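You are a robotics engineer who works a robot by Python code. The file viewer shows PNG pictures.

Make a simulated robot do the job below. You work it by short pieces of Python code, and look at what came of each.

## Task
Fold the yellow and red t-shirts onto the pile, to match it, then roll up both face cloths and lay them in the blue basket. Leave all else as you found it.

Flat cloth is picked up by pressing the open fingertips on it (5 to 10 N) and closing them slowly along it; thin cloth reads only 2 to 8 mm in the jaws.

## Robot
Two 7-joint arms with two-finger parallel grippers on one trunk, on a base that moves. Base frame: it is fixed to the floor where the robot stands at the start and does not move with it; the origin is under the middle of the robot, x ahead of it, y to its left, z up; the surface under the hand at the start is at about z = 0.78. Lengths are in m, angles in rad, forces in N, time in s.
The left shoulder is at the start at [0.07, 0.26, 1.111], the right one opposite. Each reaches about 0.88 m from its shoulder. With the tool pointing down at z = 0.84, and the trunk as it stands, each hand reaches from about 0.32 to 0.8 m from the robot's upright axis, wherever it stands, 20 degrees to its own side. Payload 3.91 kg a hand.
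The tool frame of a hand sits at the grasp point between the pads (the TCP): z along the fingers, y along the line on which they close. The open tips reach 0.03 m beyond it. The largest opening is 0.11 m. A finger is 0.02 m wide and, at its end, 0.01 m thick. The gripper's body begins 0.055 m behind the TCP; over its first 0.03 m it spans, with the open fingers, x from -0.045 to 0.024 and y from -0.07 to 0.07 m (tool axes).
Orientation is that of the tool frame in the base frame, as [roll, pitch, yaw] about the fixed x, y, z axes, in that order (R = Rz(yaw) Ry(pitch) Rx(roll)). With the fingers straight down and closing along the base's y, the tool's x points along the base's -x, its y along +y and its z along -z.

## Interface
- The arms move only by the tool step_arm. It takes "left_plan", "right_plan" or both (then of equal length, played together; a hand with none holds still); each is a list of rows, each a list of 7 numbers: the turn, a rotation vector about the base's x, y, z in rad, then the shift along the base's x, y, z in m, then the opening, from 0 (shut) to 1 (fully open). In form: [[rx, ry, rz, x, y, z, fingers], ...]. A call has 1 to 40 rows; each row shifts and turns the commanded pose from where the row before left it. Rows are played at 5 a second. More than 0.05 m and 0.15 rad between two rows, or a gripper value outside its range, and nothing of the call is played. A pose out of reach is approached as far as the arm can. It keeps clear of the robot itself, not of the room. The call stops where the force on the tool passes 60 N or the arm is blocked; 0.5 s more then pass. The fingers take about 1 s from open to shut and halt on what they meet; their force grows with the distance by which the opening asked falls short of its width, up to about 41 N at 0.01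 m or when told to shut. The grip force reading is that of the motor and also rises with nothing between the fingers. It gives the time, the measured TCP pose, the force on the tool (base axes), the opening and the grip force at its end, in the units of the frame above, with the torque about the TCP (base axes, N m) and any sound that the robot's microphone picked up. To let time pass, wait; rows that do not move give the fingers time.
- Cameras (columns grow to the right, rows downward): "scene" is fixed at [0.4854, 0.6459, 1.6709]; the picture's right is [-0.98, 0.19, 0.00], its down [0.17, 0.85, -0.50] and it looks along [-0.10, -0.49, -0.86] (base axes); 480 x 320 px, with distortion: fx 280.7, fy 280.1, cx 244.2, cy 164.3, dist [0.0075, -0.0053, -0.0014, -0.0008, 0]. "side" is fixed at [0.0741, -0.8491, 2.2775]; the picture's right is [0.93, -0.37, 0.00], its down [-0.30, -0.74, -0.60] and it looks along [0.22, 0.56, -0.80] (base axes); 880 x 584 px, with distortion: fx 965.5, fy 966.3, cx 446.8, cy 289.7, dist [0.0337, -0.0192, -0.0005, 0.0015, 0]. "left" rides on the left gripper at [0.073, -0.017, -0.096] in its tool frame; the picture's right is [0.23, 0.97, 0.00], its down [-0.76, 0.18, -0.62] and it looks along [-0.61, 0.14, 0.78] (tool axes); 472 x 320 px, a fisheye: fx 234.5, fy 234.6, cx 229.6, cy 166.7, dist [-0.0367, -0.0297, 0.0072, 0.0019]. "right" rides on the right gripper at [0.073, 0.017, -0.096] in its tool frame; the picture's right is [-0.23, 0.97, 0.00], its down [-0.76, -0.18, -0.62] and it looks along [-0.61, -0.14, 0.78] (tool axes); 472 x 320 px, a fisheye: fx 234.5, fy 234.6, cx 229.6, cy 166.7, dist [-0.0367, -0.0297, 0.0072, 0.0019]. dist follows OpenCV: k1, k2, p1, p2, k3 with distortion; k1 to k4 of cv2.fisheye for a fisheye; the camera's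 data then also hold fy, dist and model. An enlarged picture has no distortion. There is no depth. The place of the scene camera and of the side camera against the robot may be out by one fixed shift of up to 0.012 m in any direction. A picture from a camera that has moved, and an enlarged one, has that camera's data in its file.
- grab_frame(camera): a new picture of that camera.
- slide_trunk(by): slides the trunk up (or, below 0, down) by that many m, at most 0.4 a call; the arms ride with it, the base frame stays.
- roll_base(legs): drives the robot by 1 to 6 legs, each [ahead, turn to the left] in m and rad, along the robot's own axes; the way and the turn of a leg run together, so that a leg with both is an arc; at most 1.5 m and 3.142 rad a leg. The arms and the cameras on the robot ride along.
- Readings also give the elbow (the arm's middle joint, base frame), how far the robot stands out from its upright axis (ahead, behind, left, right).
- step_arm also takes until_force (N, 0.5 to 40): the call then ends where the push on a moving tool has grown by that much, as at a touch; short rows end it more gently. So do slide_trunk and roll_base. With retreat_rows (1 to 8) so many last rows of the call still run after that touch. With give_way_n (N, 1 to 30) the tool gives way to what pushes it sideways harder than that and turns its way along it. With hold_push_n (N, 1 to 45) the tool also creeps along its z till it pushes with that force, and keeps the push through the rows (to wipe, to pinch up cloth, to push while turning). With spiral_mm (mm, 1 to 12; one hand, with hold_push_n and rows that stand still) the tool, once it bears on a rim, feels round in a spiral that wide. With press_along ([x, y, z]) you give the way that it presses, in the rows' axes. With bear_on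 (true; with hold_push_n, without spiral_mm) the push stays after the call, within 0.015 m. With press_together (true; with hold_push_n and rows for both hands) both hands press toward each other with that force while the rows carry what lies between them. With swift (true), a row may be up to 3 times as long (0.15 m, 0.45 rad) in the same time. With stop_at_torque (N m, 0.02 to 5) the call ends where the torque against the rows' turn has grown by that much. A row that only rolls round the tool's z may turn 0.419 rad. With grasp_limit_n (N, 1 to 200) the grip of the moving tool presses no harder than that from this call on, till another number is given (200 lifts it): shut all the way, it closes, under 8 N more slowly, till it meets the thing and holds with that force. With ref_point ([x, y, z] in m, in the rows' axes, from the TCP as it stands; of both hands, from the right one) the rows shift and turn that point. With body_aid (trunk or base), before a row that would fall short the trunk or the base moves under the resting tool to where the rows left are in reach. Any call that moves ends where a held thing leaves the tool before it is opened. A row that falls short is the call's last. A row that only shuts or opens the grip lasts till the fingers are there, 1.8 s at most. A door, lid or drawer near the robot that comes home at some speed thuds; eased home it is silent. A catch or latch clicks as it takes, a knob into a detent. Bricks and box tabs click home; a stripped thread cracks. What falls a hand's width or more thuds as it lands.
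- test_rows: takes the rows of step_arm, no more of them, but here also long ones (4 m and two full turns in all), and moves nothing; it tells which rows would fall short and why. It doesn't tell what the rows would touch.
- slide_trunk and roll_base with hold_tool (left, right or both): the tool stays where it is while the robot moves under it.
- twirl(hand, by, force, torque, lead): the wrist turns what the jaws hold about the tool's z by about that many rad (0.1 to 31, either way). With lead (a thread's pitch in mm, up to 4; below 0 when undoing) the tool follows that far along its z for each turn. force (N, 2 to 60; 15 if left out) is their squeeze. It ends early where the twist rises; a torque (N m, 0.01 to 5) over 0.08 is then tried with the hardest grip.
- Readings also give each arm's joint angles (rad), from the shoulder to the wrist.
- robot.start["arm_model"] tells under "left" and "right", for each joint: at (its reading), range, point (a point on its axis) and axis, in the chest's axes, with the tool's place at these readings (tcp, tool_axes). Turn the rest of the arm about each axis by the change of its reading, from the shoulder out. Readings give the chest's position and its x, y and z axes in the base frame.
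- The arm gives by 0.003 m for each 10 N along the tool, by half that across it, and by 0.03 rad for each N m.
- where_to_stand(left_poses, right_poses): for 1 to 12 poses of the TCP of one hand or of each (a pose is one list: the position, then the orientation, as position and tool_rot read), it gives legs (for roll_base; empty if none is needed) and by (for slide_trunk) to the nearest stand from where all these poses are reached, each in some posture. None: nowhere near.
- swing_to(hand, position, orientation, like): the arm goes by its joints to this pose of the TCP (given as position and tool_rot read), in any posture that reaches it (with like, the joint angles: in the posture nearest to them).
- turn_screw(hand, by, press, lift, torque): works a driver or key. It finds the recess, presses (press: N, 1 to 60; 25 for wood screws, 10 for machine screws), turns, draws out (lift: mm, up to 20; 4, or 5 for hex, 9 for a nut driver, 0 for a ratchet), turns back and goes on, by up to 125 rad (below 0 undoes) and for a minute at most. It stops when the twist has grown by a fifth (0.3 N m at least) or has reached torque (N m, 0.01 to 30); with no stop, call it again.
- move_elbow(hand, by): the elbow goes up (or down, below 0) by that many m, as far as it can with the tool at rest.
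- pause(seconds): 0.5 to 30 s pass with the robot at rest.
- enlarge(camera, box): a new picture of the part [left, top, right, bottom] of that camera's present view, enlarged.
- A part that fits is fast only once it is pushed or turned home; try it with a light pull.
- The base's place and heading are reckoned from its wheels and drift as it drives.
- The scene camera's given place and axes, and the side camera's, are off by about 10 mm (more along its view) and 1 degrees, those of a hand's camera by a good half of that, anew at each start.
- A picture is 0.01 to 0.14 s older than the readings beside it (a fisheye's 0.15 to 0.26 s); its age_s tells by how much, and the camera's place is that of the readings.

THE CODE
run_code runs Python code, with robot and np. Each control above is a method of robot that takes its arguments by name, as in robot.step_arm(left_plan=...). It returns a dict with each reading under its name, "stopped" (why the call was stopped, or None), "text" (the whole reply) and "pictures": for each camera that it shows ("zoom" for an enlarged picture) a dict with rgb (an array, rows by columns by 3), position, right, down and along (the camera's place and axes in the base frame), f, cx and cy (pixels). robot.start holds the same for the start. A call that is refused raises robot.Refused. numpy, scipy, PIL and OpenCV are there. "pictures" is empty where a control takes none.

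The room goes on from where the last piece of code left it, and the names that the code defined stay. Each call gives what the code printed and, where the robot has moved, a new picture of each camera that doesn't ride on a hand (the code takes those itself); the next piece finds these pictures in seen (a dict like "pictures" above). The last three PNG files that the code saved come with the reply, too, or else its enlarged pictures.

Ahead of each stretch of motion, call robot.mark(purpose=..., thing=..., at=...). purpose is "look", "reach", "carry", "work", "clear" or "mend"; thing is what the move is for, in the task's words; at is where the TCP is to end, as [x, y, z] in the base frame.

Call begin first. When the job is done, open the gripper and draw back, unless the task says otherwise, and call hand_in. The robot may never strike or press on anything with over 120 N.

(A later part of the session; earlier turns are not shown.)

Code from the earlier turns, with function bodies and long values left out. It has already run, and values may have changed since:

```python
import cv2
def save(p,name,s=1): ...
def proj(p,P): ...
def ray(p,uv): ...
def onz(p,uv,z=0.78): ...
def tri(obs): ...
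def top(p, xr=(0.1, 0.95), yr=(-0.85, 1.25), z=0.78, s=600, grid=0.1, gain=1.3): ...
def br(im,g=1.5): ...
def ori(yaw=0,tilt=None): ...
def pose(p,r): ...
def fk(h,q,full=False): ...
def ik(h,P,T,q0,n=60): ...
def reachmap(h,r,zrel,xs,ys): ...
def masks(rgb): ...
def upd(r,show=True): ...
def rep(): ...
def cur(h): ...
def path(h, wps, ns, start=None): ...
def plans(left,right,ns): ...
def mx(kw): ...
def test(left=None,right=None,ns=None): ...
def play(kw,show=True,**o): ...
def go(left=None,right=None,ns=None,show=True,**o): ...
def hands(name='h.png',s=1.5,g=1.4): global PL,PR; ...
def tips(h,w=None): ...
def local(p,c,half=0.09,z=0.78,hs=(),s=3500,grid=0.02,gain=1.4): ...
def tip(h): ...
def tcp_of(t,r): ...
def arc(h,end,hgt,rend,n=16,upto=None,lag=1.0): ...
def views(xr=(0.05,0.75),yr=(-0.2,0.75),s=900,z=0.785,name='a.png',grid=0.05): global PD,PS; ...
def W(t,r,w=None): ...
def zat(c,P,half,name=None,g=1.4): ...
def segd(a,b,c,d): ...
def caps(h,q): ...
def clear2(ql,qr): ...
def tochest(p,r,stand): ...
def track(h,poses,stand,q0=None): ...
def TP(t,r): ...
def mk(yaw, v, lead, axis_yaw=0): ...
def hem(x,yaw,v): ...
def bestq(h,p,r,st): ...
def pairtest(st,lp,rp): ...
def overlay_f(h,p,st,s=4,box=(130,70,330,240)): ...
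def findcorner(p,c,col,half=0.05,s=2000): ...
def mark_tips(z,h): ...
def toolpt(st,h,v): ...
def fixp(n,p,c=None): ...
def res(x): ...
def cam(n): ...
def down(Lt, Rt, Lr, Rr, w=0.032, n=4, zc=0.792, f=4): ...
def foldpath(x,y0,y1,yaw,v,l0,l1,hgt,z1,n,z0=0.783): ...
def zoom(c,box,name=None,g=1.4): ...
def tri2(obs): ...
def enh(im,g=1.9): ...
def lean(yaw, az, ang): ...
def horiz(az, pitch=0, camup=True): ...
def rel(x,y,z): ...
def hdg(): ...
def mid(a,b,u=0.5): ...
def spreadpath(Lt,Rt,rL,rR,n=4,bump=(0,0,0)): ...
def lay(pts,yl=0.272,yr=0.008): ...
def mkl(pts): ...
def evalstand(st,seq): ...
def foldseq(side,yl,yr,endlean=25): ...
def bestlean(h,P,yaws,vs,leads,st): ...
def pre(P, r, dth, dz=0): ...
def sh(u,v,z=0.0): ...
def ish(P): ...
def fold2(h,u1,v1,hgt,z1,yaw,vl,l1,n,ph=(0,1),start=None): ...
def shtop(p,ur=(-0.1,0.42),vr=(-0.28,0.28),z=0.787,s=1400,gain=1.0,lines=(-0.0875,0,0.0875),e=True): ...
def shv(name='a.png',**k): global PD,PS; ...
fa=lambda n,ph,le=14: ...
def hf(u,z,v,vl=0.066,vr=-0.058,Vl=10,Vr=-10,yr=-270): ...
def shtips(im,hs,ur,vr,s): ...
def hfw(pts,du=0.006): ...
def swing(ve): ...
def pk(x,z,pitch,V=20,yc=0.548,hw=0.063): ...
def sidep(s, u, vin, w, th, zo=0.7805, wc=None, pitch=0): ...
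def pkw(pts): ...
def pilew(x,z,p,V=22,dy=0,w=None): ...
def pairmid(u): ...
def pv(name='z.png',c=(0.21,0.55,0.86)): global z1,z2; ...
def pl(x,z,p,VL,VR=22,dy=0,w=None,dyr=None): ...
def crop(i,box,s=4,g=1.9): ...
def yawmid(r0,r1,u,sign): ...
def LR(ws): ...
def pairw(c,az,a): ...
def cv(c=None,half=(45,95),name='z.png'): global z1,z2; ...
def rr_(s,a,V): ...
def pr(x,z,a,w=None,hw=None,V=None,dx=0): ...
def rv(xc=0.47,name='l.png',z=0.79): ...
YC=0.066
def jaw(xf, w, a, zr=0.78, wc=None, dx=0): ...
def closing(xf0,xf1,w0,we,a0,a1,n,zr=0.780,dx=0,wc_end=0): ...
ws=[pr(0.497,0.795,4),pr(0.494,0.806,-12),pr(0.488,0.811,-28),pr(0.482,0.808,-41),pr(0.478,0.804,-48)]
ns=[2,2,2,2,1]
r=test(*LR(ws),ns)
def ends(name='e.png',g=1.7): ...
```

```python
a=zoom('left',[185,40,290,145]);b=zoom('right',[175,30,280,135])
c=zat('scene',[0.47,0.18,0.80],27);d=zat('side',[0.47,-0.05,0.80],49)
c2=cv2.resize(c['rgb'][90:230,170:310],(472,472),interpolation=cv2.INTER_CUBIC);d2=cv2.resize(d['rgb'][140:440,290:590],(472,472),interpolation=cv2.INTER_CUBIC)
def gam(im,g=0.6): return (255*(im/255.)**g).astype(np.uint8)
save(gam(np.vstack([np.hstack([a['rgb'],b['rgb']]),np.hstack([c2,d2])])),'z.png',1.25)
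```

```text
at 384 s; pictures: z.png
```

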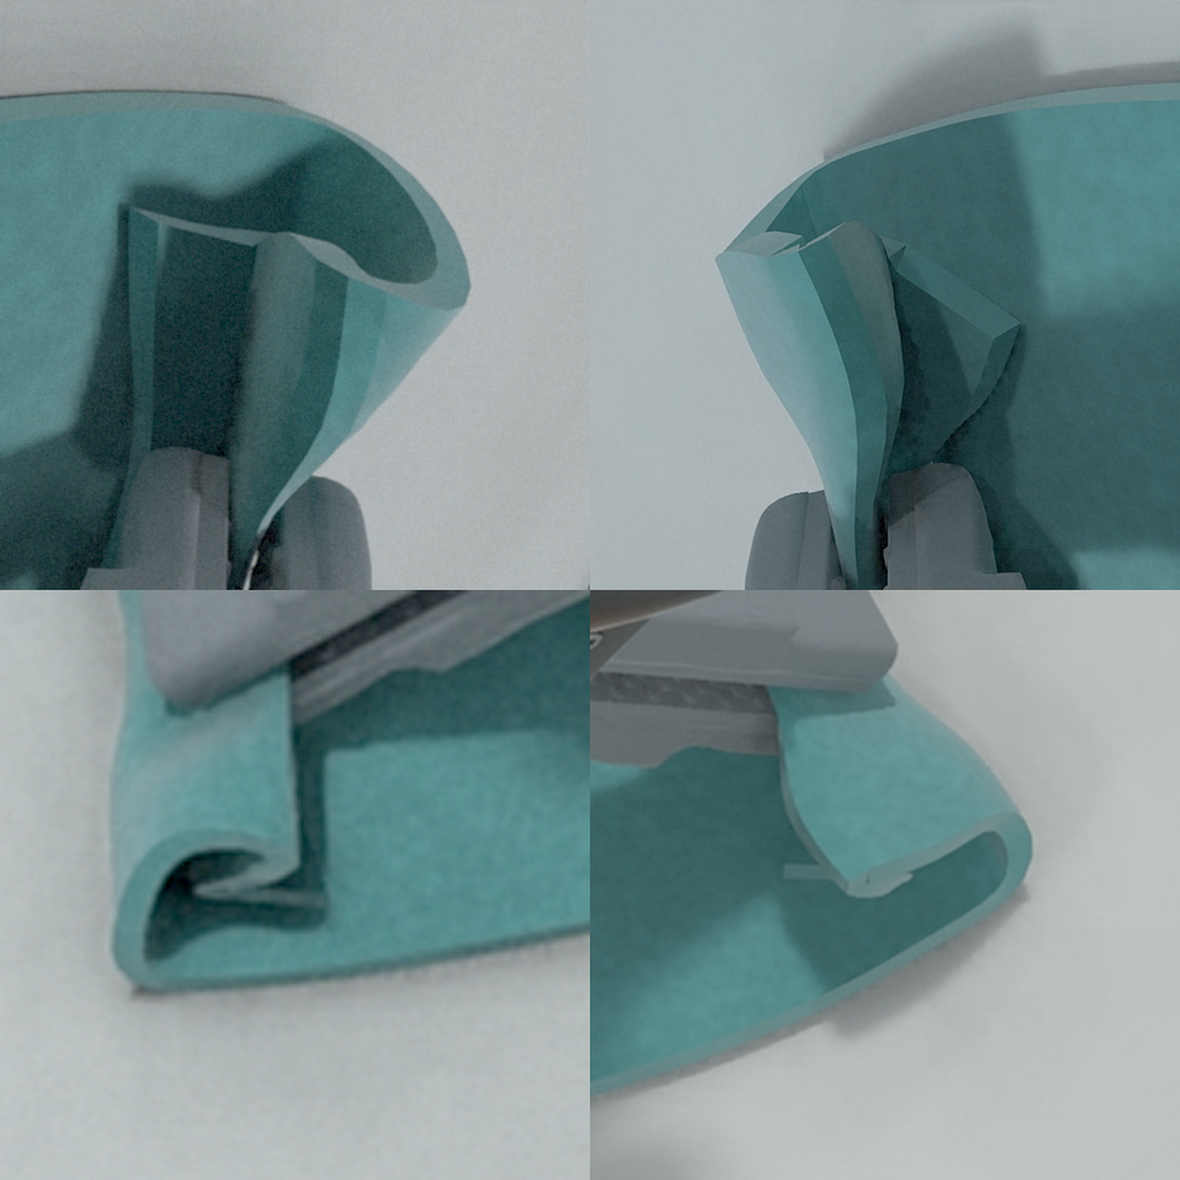

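```python
ws=[pr(0.484,0.809,-38),pr(0.494,0.811,-21),pr(0.505,0.804,-4),pr(0.513,0.793,7),pr(0.517,0.792,9,0.018),pr(0.530,0.803,7,0.022),pr(0.512,0.828,3,0.024),pr(0.484,0.826,0,0.024)]
ns=[2,2,2,2,2,2,2,2]
r=test(*LR(ws),ns)
if 'every row' in r['text']:
    robot.mark(purpose='mend',thing='teal face cloth',at=list(ws[-1][0][0]))
    go(*LR(ws),ns);hands();rv(0.48,z=0.787)
    c=zat('scene',[0.48,0.17,0.80],27);d=zat('side',[0.48,-0.04,0.80],49)
    save(gam(np.hstack([cv2.resize(c['rgb'],(870,580),interpolation=cv2.INTER_CUBIC),d['rgb']])),'z.png',0.85)
```

```text
{'left_plan': (np.float64(0.0168), np.float64(0.149), 16), 'right_plan': (np.float64(0.0168), np.float64(0.149), 16)}
every row is in reach
t 388.1 stopped None
  left [0.4849 0.1424 0.8557] rv [ -0.2  -0.1 -90.1] F [0.0, 1.0, -0.1] w 0.0229 gf 0.1 q [ 1.84  0.07 -2.06  1.5  -1.12  0.3   1.41] el [0.371, 0.338, 1.207]
  right [ 0.4846 -0.0114  0.856 ] rv [-0.1  0.2 89.9] F [1.0, -0.8, -0.5] w 0.0225 gf 0.1 q [ 1.85  0.14 -2.07  1.57 -1.11  0.28  1.45] el [0.38, -0.207, 1.212]
["left joints allow a turn about the tool's z of: [4.712, -1.571]", "right joints allow a turn about the tool's z of: [1.571, -4.712]"]
at 388 s; pictures: scene, side, h.png, l.png, z.png
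```

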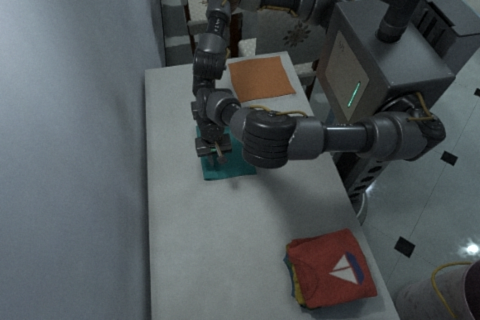

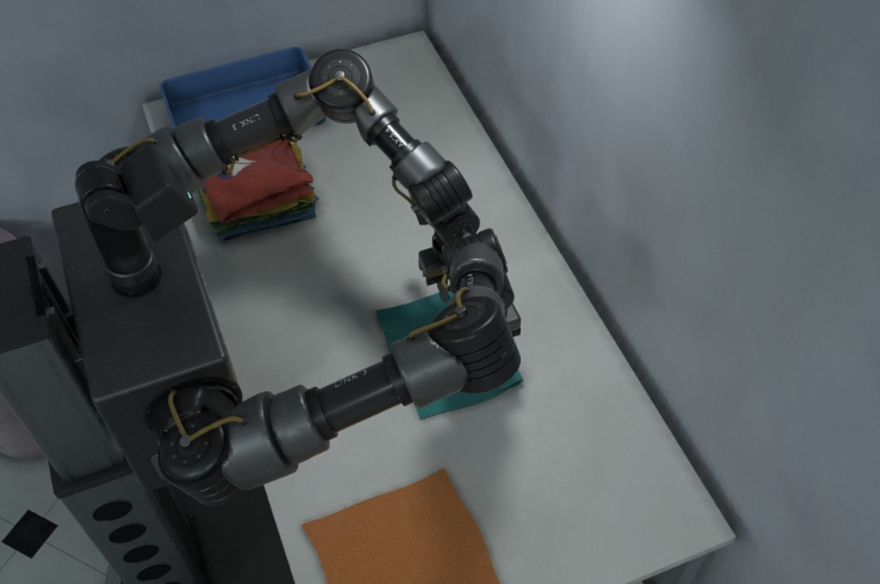

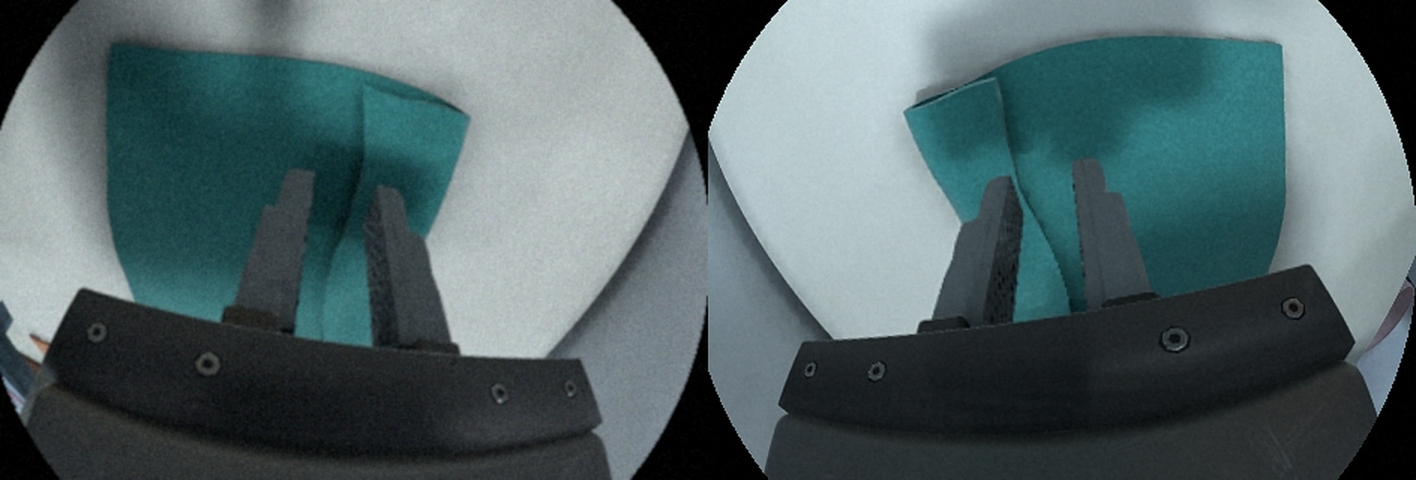

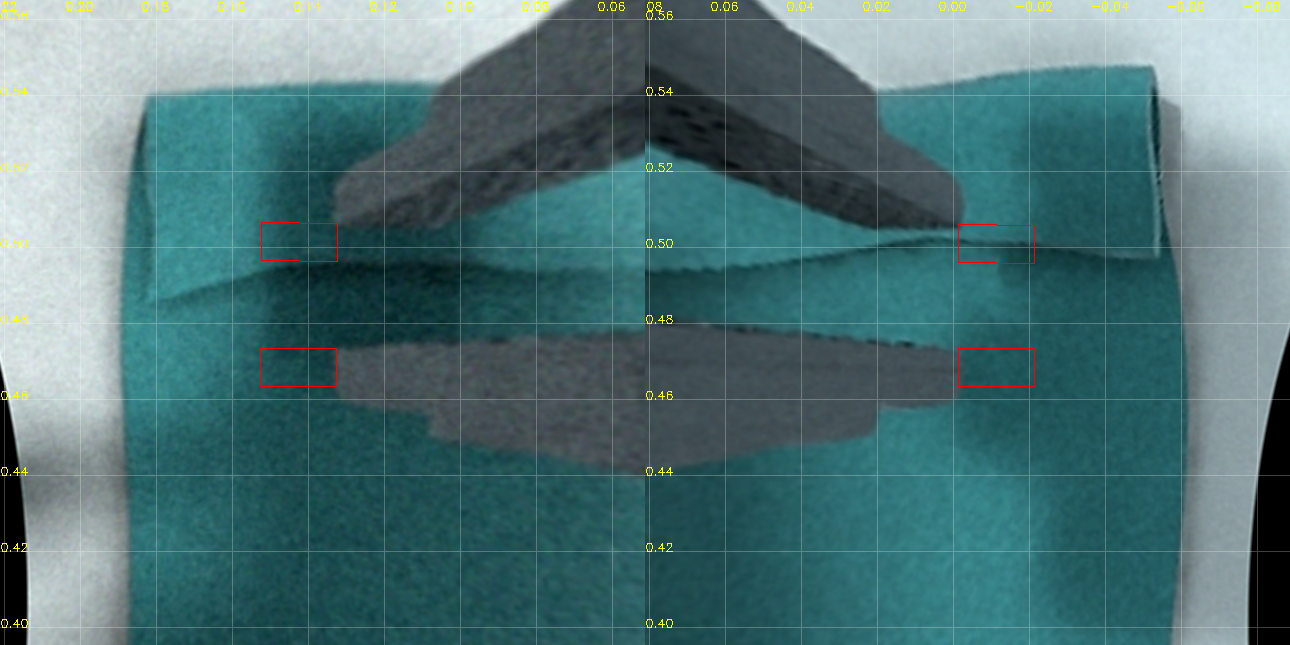

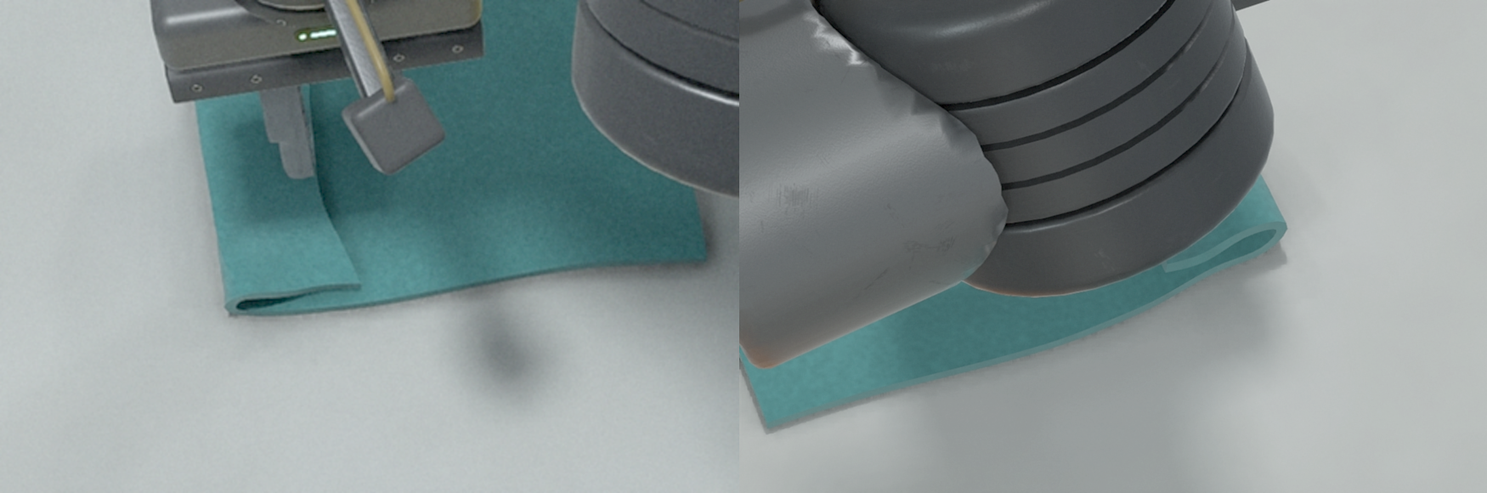

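```python
def jawf(xr,w,a,zf,wc=None,dx=0):
    # a<0: front finger lowest (its outer corner at zf); xr: inner face of the rear finger
    t=np.radians(-a);return pr(xr-w/2*np.cos(t),zf+(w/2+0.01)*np.sin(t),a,w if wc is None else wc,dx=dx,V=0)
ws=[jawf(0.5195,0.025,-3,0.795,dx=-0.0025),jawf(0.5195,0.025,-3,0.785,dx=-0.0025)];ns=[3,2]
robot.mark(purpose='mend',thing='teal face cloth',at=list(ws[-1][0][0]))
go(*LR(ws),ns);hands()
print([np.round(t[:,2].min(),4) for h in('left','right') for t in tips(h)],[np.round(t[:,0].mean(),4) for h in('left','right') for t in tips(h)])
```

```text
t 389.9 stopped None
  left [0.5026 0.1433 0.8171] rv [  2.5  -2.3 -90.1] F [0.0, 0.7, 2.0] w 0.0248 gf 0.0 q [ 1.76  0.05 -2.1   1.44 -1.07  0.2   1.38] el [0.377, 0.33, 1.179]
  right [ 0.5078 -0.0109  0.8166] rv [-2.7 -2.2 89.9] F [0.8, 0.2, 2.3] w 0.0247 gf 0.3 q [ 1.77  0.11 -2.11  1.48 -1.06  0.2   1.4 ] el [0.386, -0.197, 1.182]
["left joints allow a turn about the tool's z of: [4.538, -1.745]", "right joints allow a turn about the tool's z of: [1.745, -4.538]"]
[np.float64(0.7878), np.float64(0.7859), np.float64(0.7854), np.float64(0.7873)] [np.float64(0.5216), np.float64(0.4868), np.float64(0.4921), np.float64(0.5268)]
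at 390 s; pictures: scene, side, h.png
```

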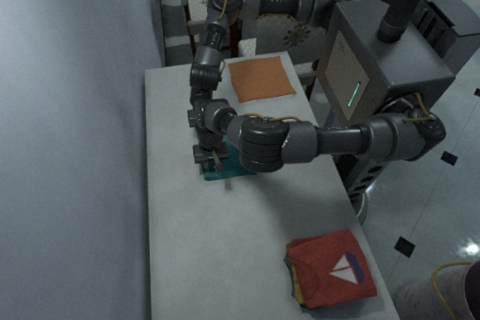

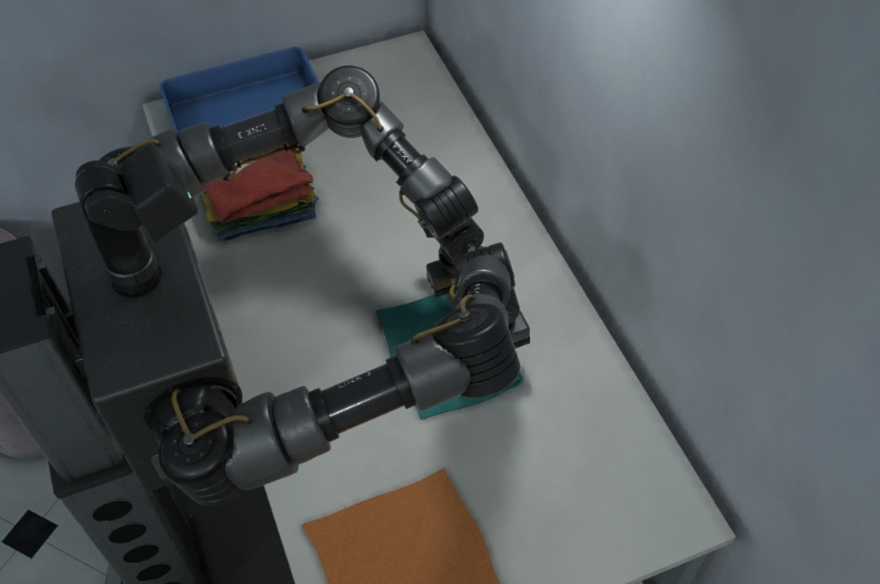

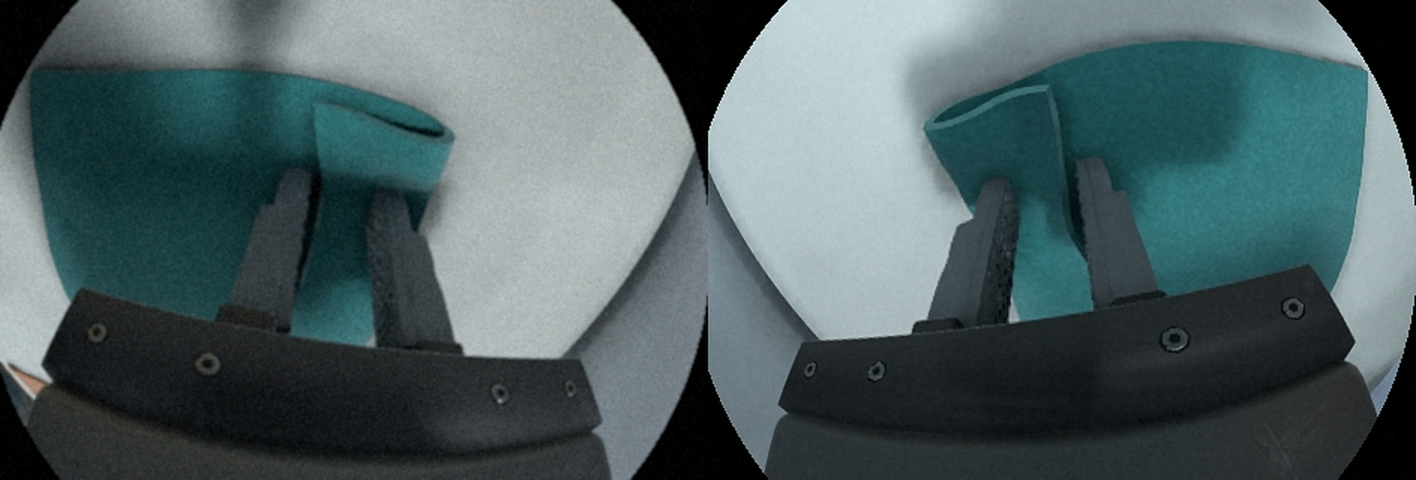

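```python
ws=[]
for i in range(1,6):
    wc=0.025*(1-i/5);w=max(wc,0.004);ws.append(jawf(0.5195,w,-3-4*(i/5)**2,0.785,wc,dx=-0.0025))
ws+=[ws[-1],pr(0.521,0.80,-4,V=0,dx=-0.002),pr(0.533,0.816,0,dx=-0.001)];ns=[1]*5+[2,2,2]
go(*LR(ws),ns);hands()
```

```text
t 392.7 stopped None
  left [0.5324 0.1429 0.8452] rv [  0.1   0.2 -89.7] F [-0.6, 0.6, 0.0] w 0.0034 gf 14.7 q [ 1.79 -0.   -2.11  1.23 -1.13  0.38  1.25] el [0.375, 0.309, 1.189]
  right [ 0.5338 -0.0111  0.8453] rv [ 0.2 -0.1 90.3] F [-0.2, -0.1, -0.5] w 0.0032 gf 13.7 q [ 1.8   0.07 -2.12  1.31 -1.11  0.36  1.27] el [0.384, -0.183, 1.194]
["left joints allow a turn about the tool's z of: [4.538, -1.92]", "right joints allow a turn about the tool's z of: [1.92, -4.538]"]
at 393 s; pictures: scene, side, h.png
```

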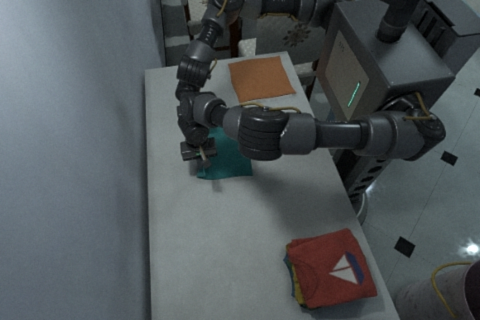

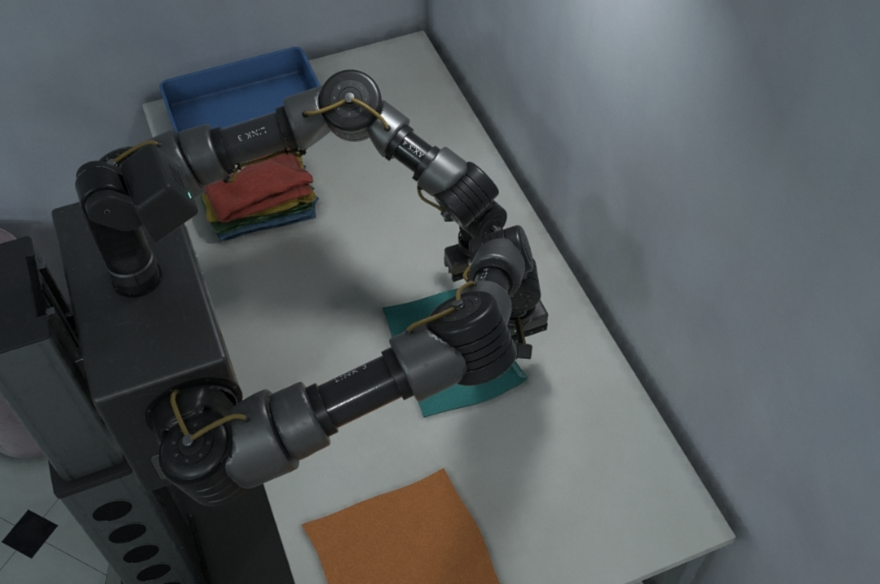

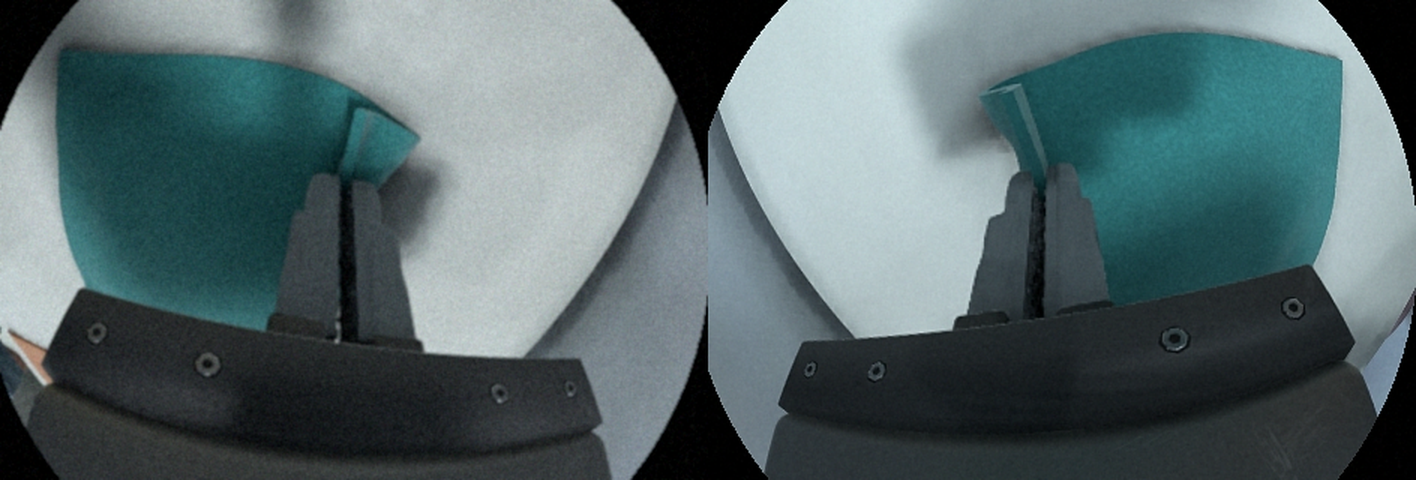

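```python
ws=[pr(0.556,0.820,0),pr(0.578,0.811,-3,V=0),pr(0.592,0.797,-6,V=0),pr(0.596,0.791,-10,V=0)];ns=[1,1,1,1]
r=test(*LR(ws),ns)
def ez(x,name='z.png'):
    a=zoom('left',[175,35,295,155]);b=zoom('right',[165,25,285,145])
    c=zat('scene',[x,0.18,0.80],27);d=zat('side',[x,-0.05,0.80],49)
    c2=cv2.resize(c['rgb'][70:250,150:330],(472,472),interpolation=cv2.INTER_CUBIC);d2=cv2.resize(d['rgb'][110:470,260:620],(472,472),interpolation=cv2.INTER_CUBIC)
    save(gam(np.vstack([np.hstack([a['rgb'],b['rgb']]),np.hstack([c2,d2])])),name,1.1)
if 'every row' in r['text']:
    go(*LR(ws),ns);hands();ez(0.57)
```

```text
{'left_plan': (np.float64(0.0241), np.float64(0.07), 4), 'right_plan': (np.float64(0.0227), np.float64(0.07), 4)}
every row is in reach
t 394.2 stopped None
  left [0.5909 0.1431 0.8211] rv [  7.9  -8.1 -90. ] F [-0.9, 1.3, 3.3] w 0.0034 gf 14.7 q [ 1.73 -0.04 -2.17  1.08 -1.01  0.26  1.18] el [0.377, 0.296, 1.164]
  right [ 0.5912 -0.0108  0.8201] rv [-7.8 -7.8 89.6] F [0.4, -0.6, 0.5] w 0.0031 gf 13.9 q [ 1.76  0.02 -2.21  1.17 -0.98  0.25  1.24] el [0.387, -0.166, 1.173]
["left joints allow a turn about the tool's z of: [4.363, -2.094]", "right joints allow a turn about the tool's z of: [2.094, -4.363]"]
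at 394 s; pictures: scene, side, h.png, z.png
```

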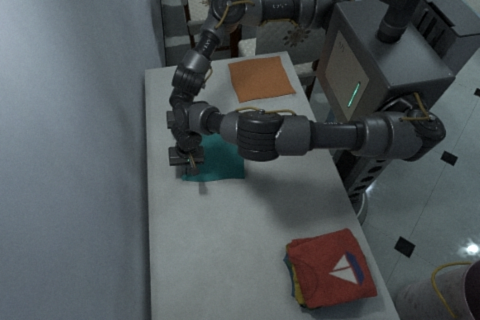

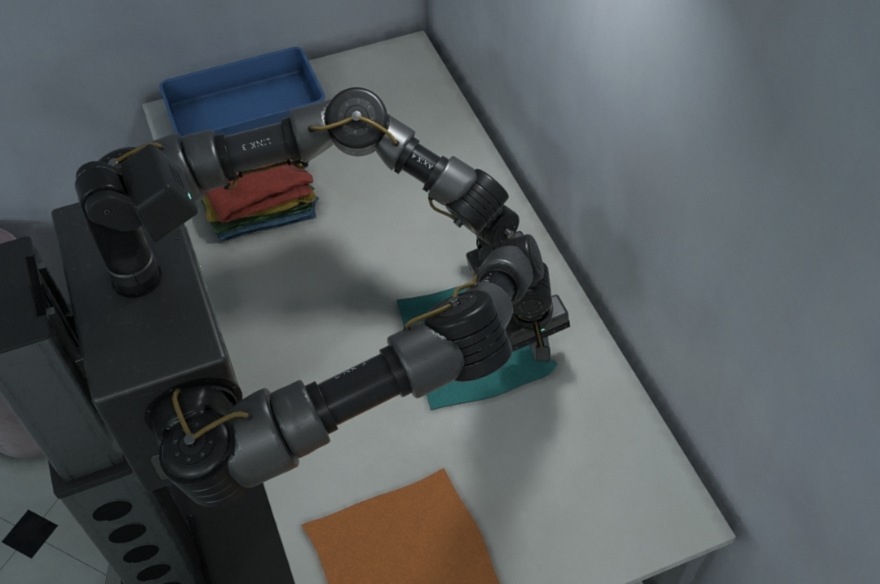

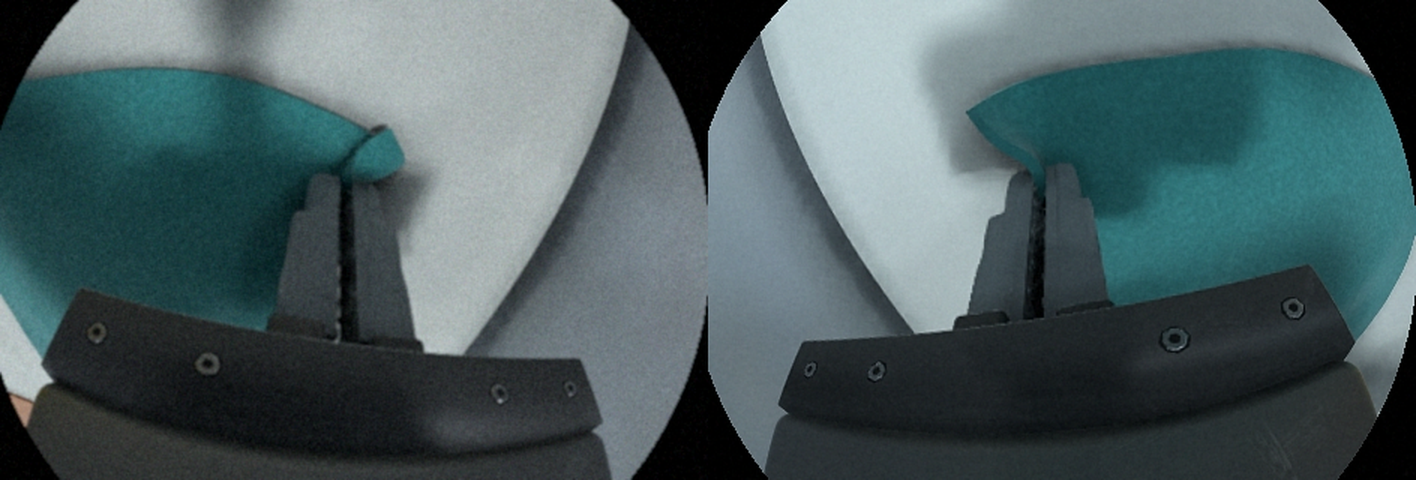

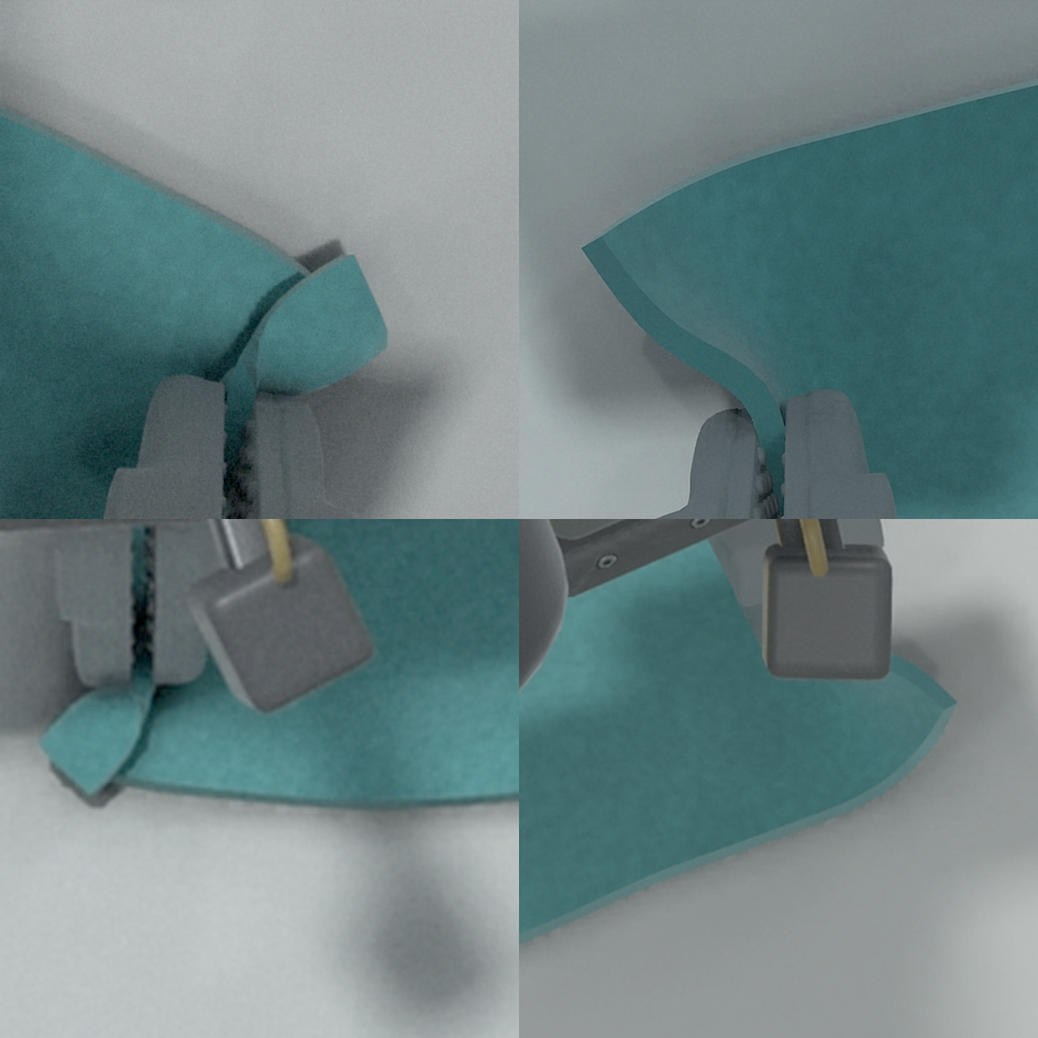

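```python
def tv(xr=(0.3,0.68),name='t.png',z=0.786,s=1150):
    c=[(xr[0]+xr[1])/2,YC,z];a=zat('scene',c,52);b=zat('side',c,112)
    k=dict(xr=xr,yr=(YC-0.16,YC+0.16),z=z,s=s,grid=0.05,gain=1.5)
    save(np.hstack([top(p,**k) for p in(a,b,PL,PR)]),name)
tv()
```

```text
at 394 s; pictures: t.png
```

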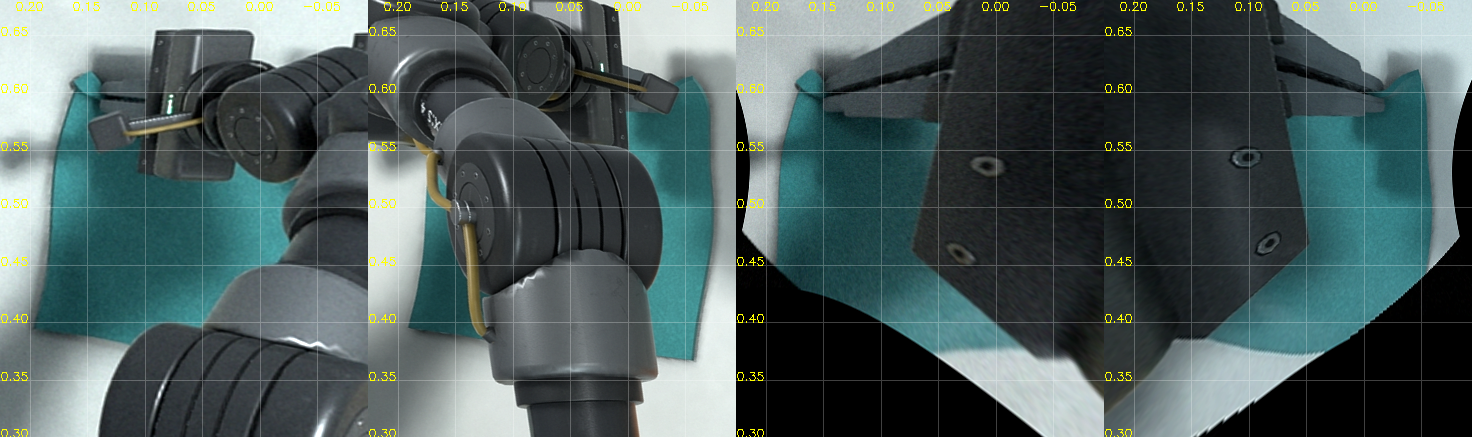

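```python
YC=0.064
ws=[pr(0.596,0.795,-23,dx=0.0005),pr(0.593,0.799,-36,dx=0.002),pr(0.588,0.800,-48,dx=0.003),pr(0.584,0.799,-48,dx=0.004)];ns=[2,2,2,1]
r=test(*LR(ws),ns)
if 'every row' in r['text']:
    robot.mark(purpose='work',thing='teal face cloth',at=list(ws[-1][0][0]))
    go(*LR(ws),ns);hands();ez(0.58);cv([0.54,YC,0.80],half=(36,80),name='y.png')
```

```text
{'left_plan': (np.float64(0.0046), np.float64(0.114), 7), 'right_plan': (np.float64(0.0056), np.float64(0.117), 7)}
every row is in reach
t 396.0 stopped None
  left [0.5656 0.1442 0.818 ] rv [ 33.8 -41.1 -86.2] F [-0.4, 0.0, 0.4] w 0.0032 gf 14.7 q [ 1.71  0.12 -2.19  1.72 -0.81 -0.78  1.45] el [0.379, 0.36, 1.154]
  right [ 0.5574 -0.0159  0.8191] rv [-33.8 -41.3  86.3] F [0.6, -1.1, -1.3] w 0.0029 gf 12.5 q [ 1.71  0.2  -2.19  1.81 -0.84 -0.83  1.49] el [0.387, -0.2331, 1.156]
["left joints allow a turn about the tool's z of: [4.712, -5.061]", "right joints allow a turn about the tool's z of: [5.236, -4.712]"]
at 396 s; pictures: scene, side, h.png, z.png, y.png
```

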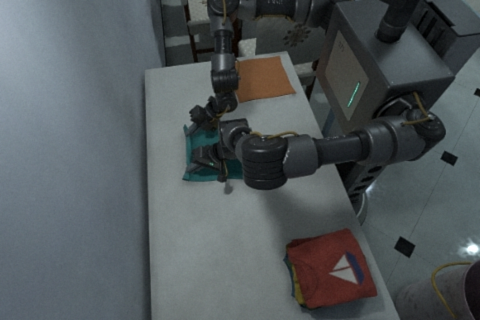

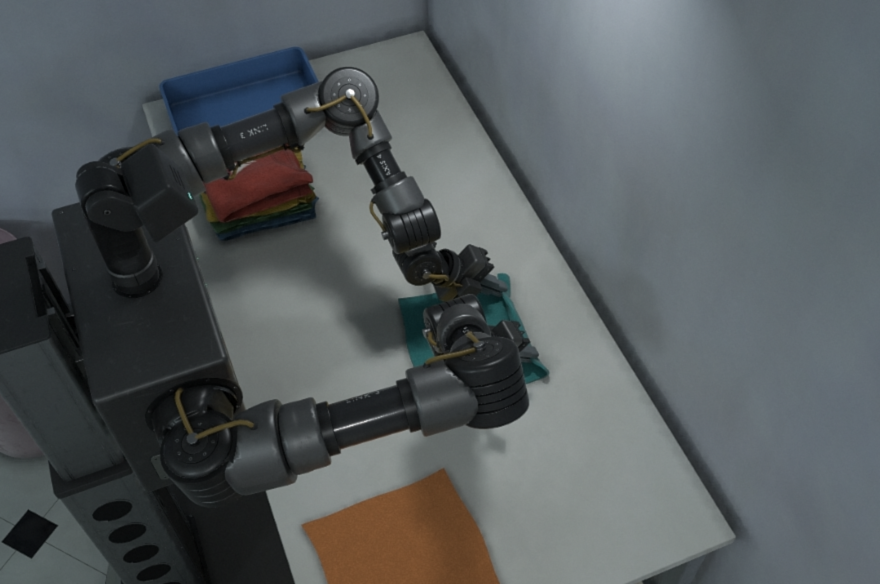

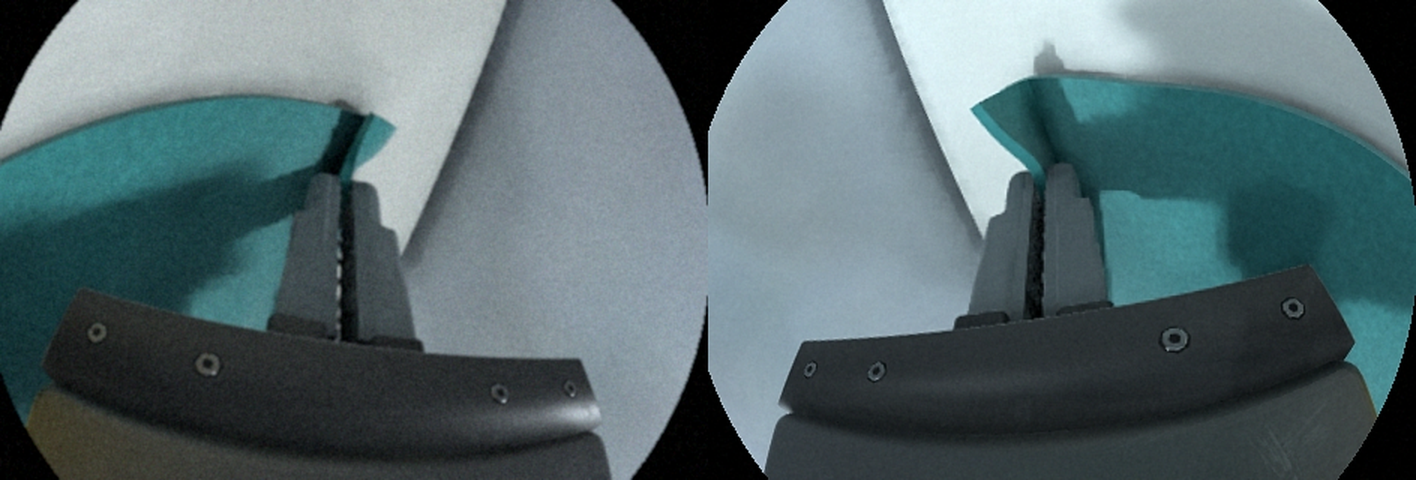

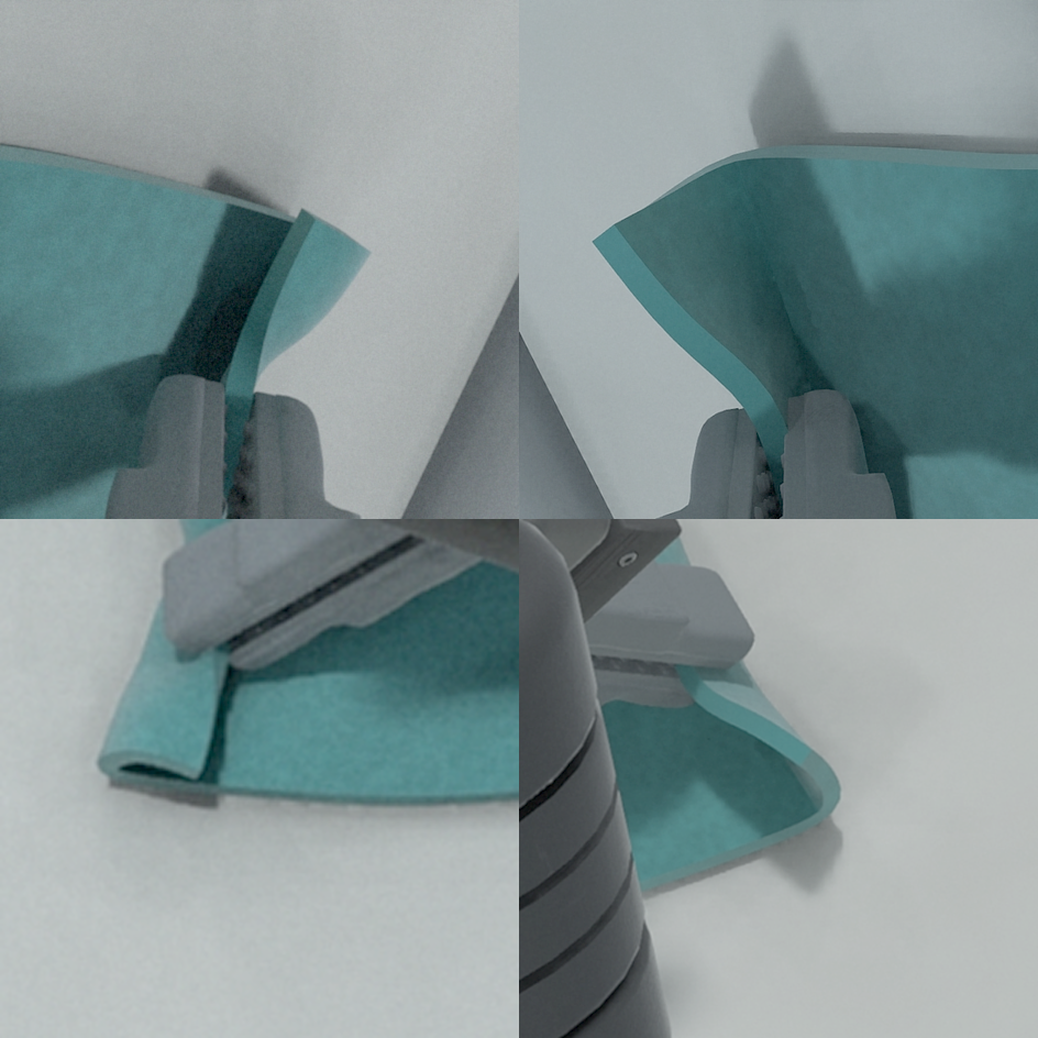

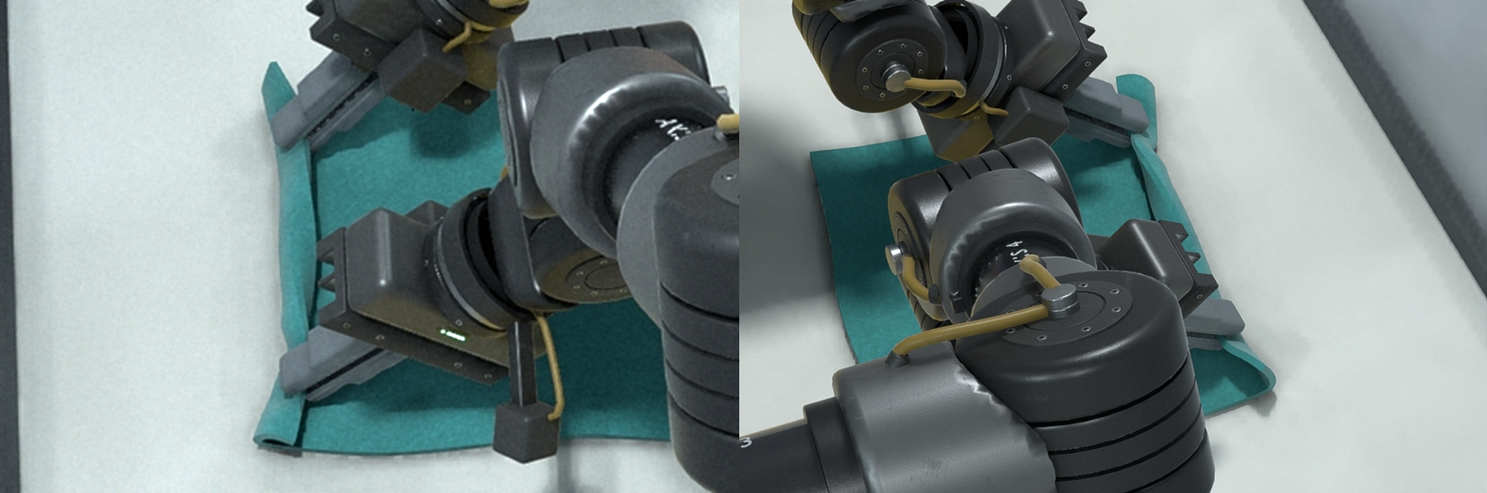

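```python
def pr2(x,z,a,w,dl=0,dr=0,dx=0,V=None):
    l,r_=pr(x,z,a,w,dx=dx,V=V);return (l[0]+[0,dl,0],l[1],l[2]),(r_[0]+[0,-dr,0],r_[1],r_[2])
ws=[pr2(0.580,0.798,-42,0.012,dx=0.004),pr2(0.577,0.794,-28,0.012,dx=0.004),pr2(0.576,0.790,-14,0.012,dx=0.004),pr2(0.576,0.7882,-9,0.012,dx=0.004),
    pr2(0.576,0.7882,-9,0.012,0.016,0.032,dx=0.006),pr2(0.574,0.805,-6,0.02,0.016,0.032,dx=0.006),pr2(0.584,0.825,0,0.034,0.004,0.008,dx=0.005)]
ns=[2,2,2,1,4,2,2]
r=test(*LR(ws),ns)
if 'every row' in r['text']:
    go(*LR(ws),ns);hands();rv(0.56,z=0.788);ez(0.58)
```

```text
{'left_plan': (np.float64(0.0159), np.float64(0.123), 15), 'right_plan': (np.float64(0.022), np.float64(0.123), 15)}
every row is in reach
t 399.5 stopped None
  left [0.5891 0.1448 0.8559] rv [ -0.1  -0.4 -90.1] F [0.1, 1.2, -0.4] w 0.0344 gf 0.1 q [ 1.74 -0.14 -2.2   0.79 -1.19  0.57  0.97] el [0.372, 0.259, 1.165]
  right [ 0.5786 -0.0203  0.8555] rv [-0.1 -0.4 90.1] F [0.1, -0.1, -0.2] w 0.0338 gf 0.1 q [ 1.78  0.01 -2.14  1.03 -1.16  0.46  1.08] el [0.385, -0.161, 1.182]
["left joints allow a turn about the tool's z of: [4.363, -2.269]", "right joints allow a turn about the tool's z of: [2.094, -4.363]"]
at 400 s; pictures: scene, side, h.png, l.png, z.png
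```

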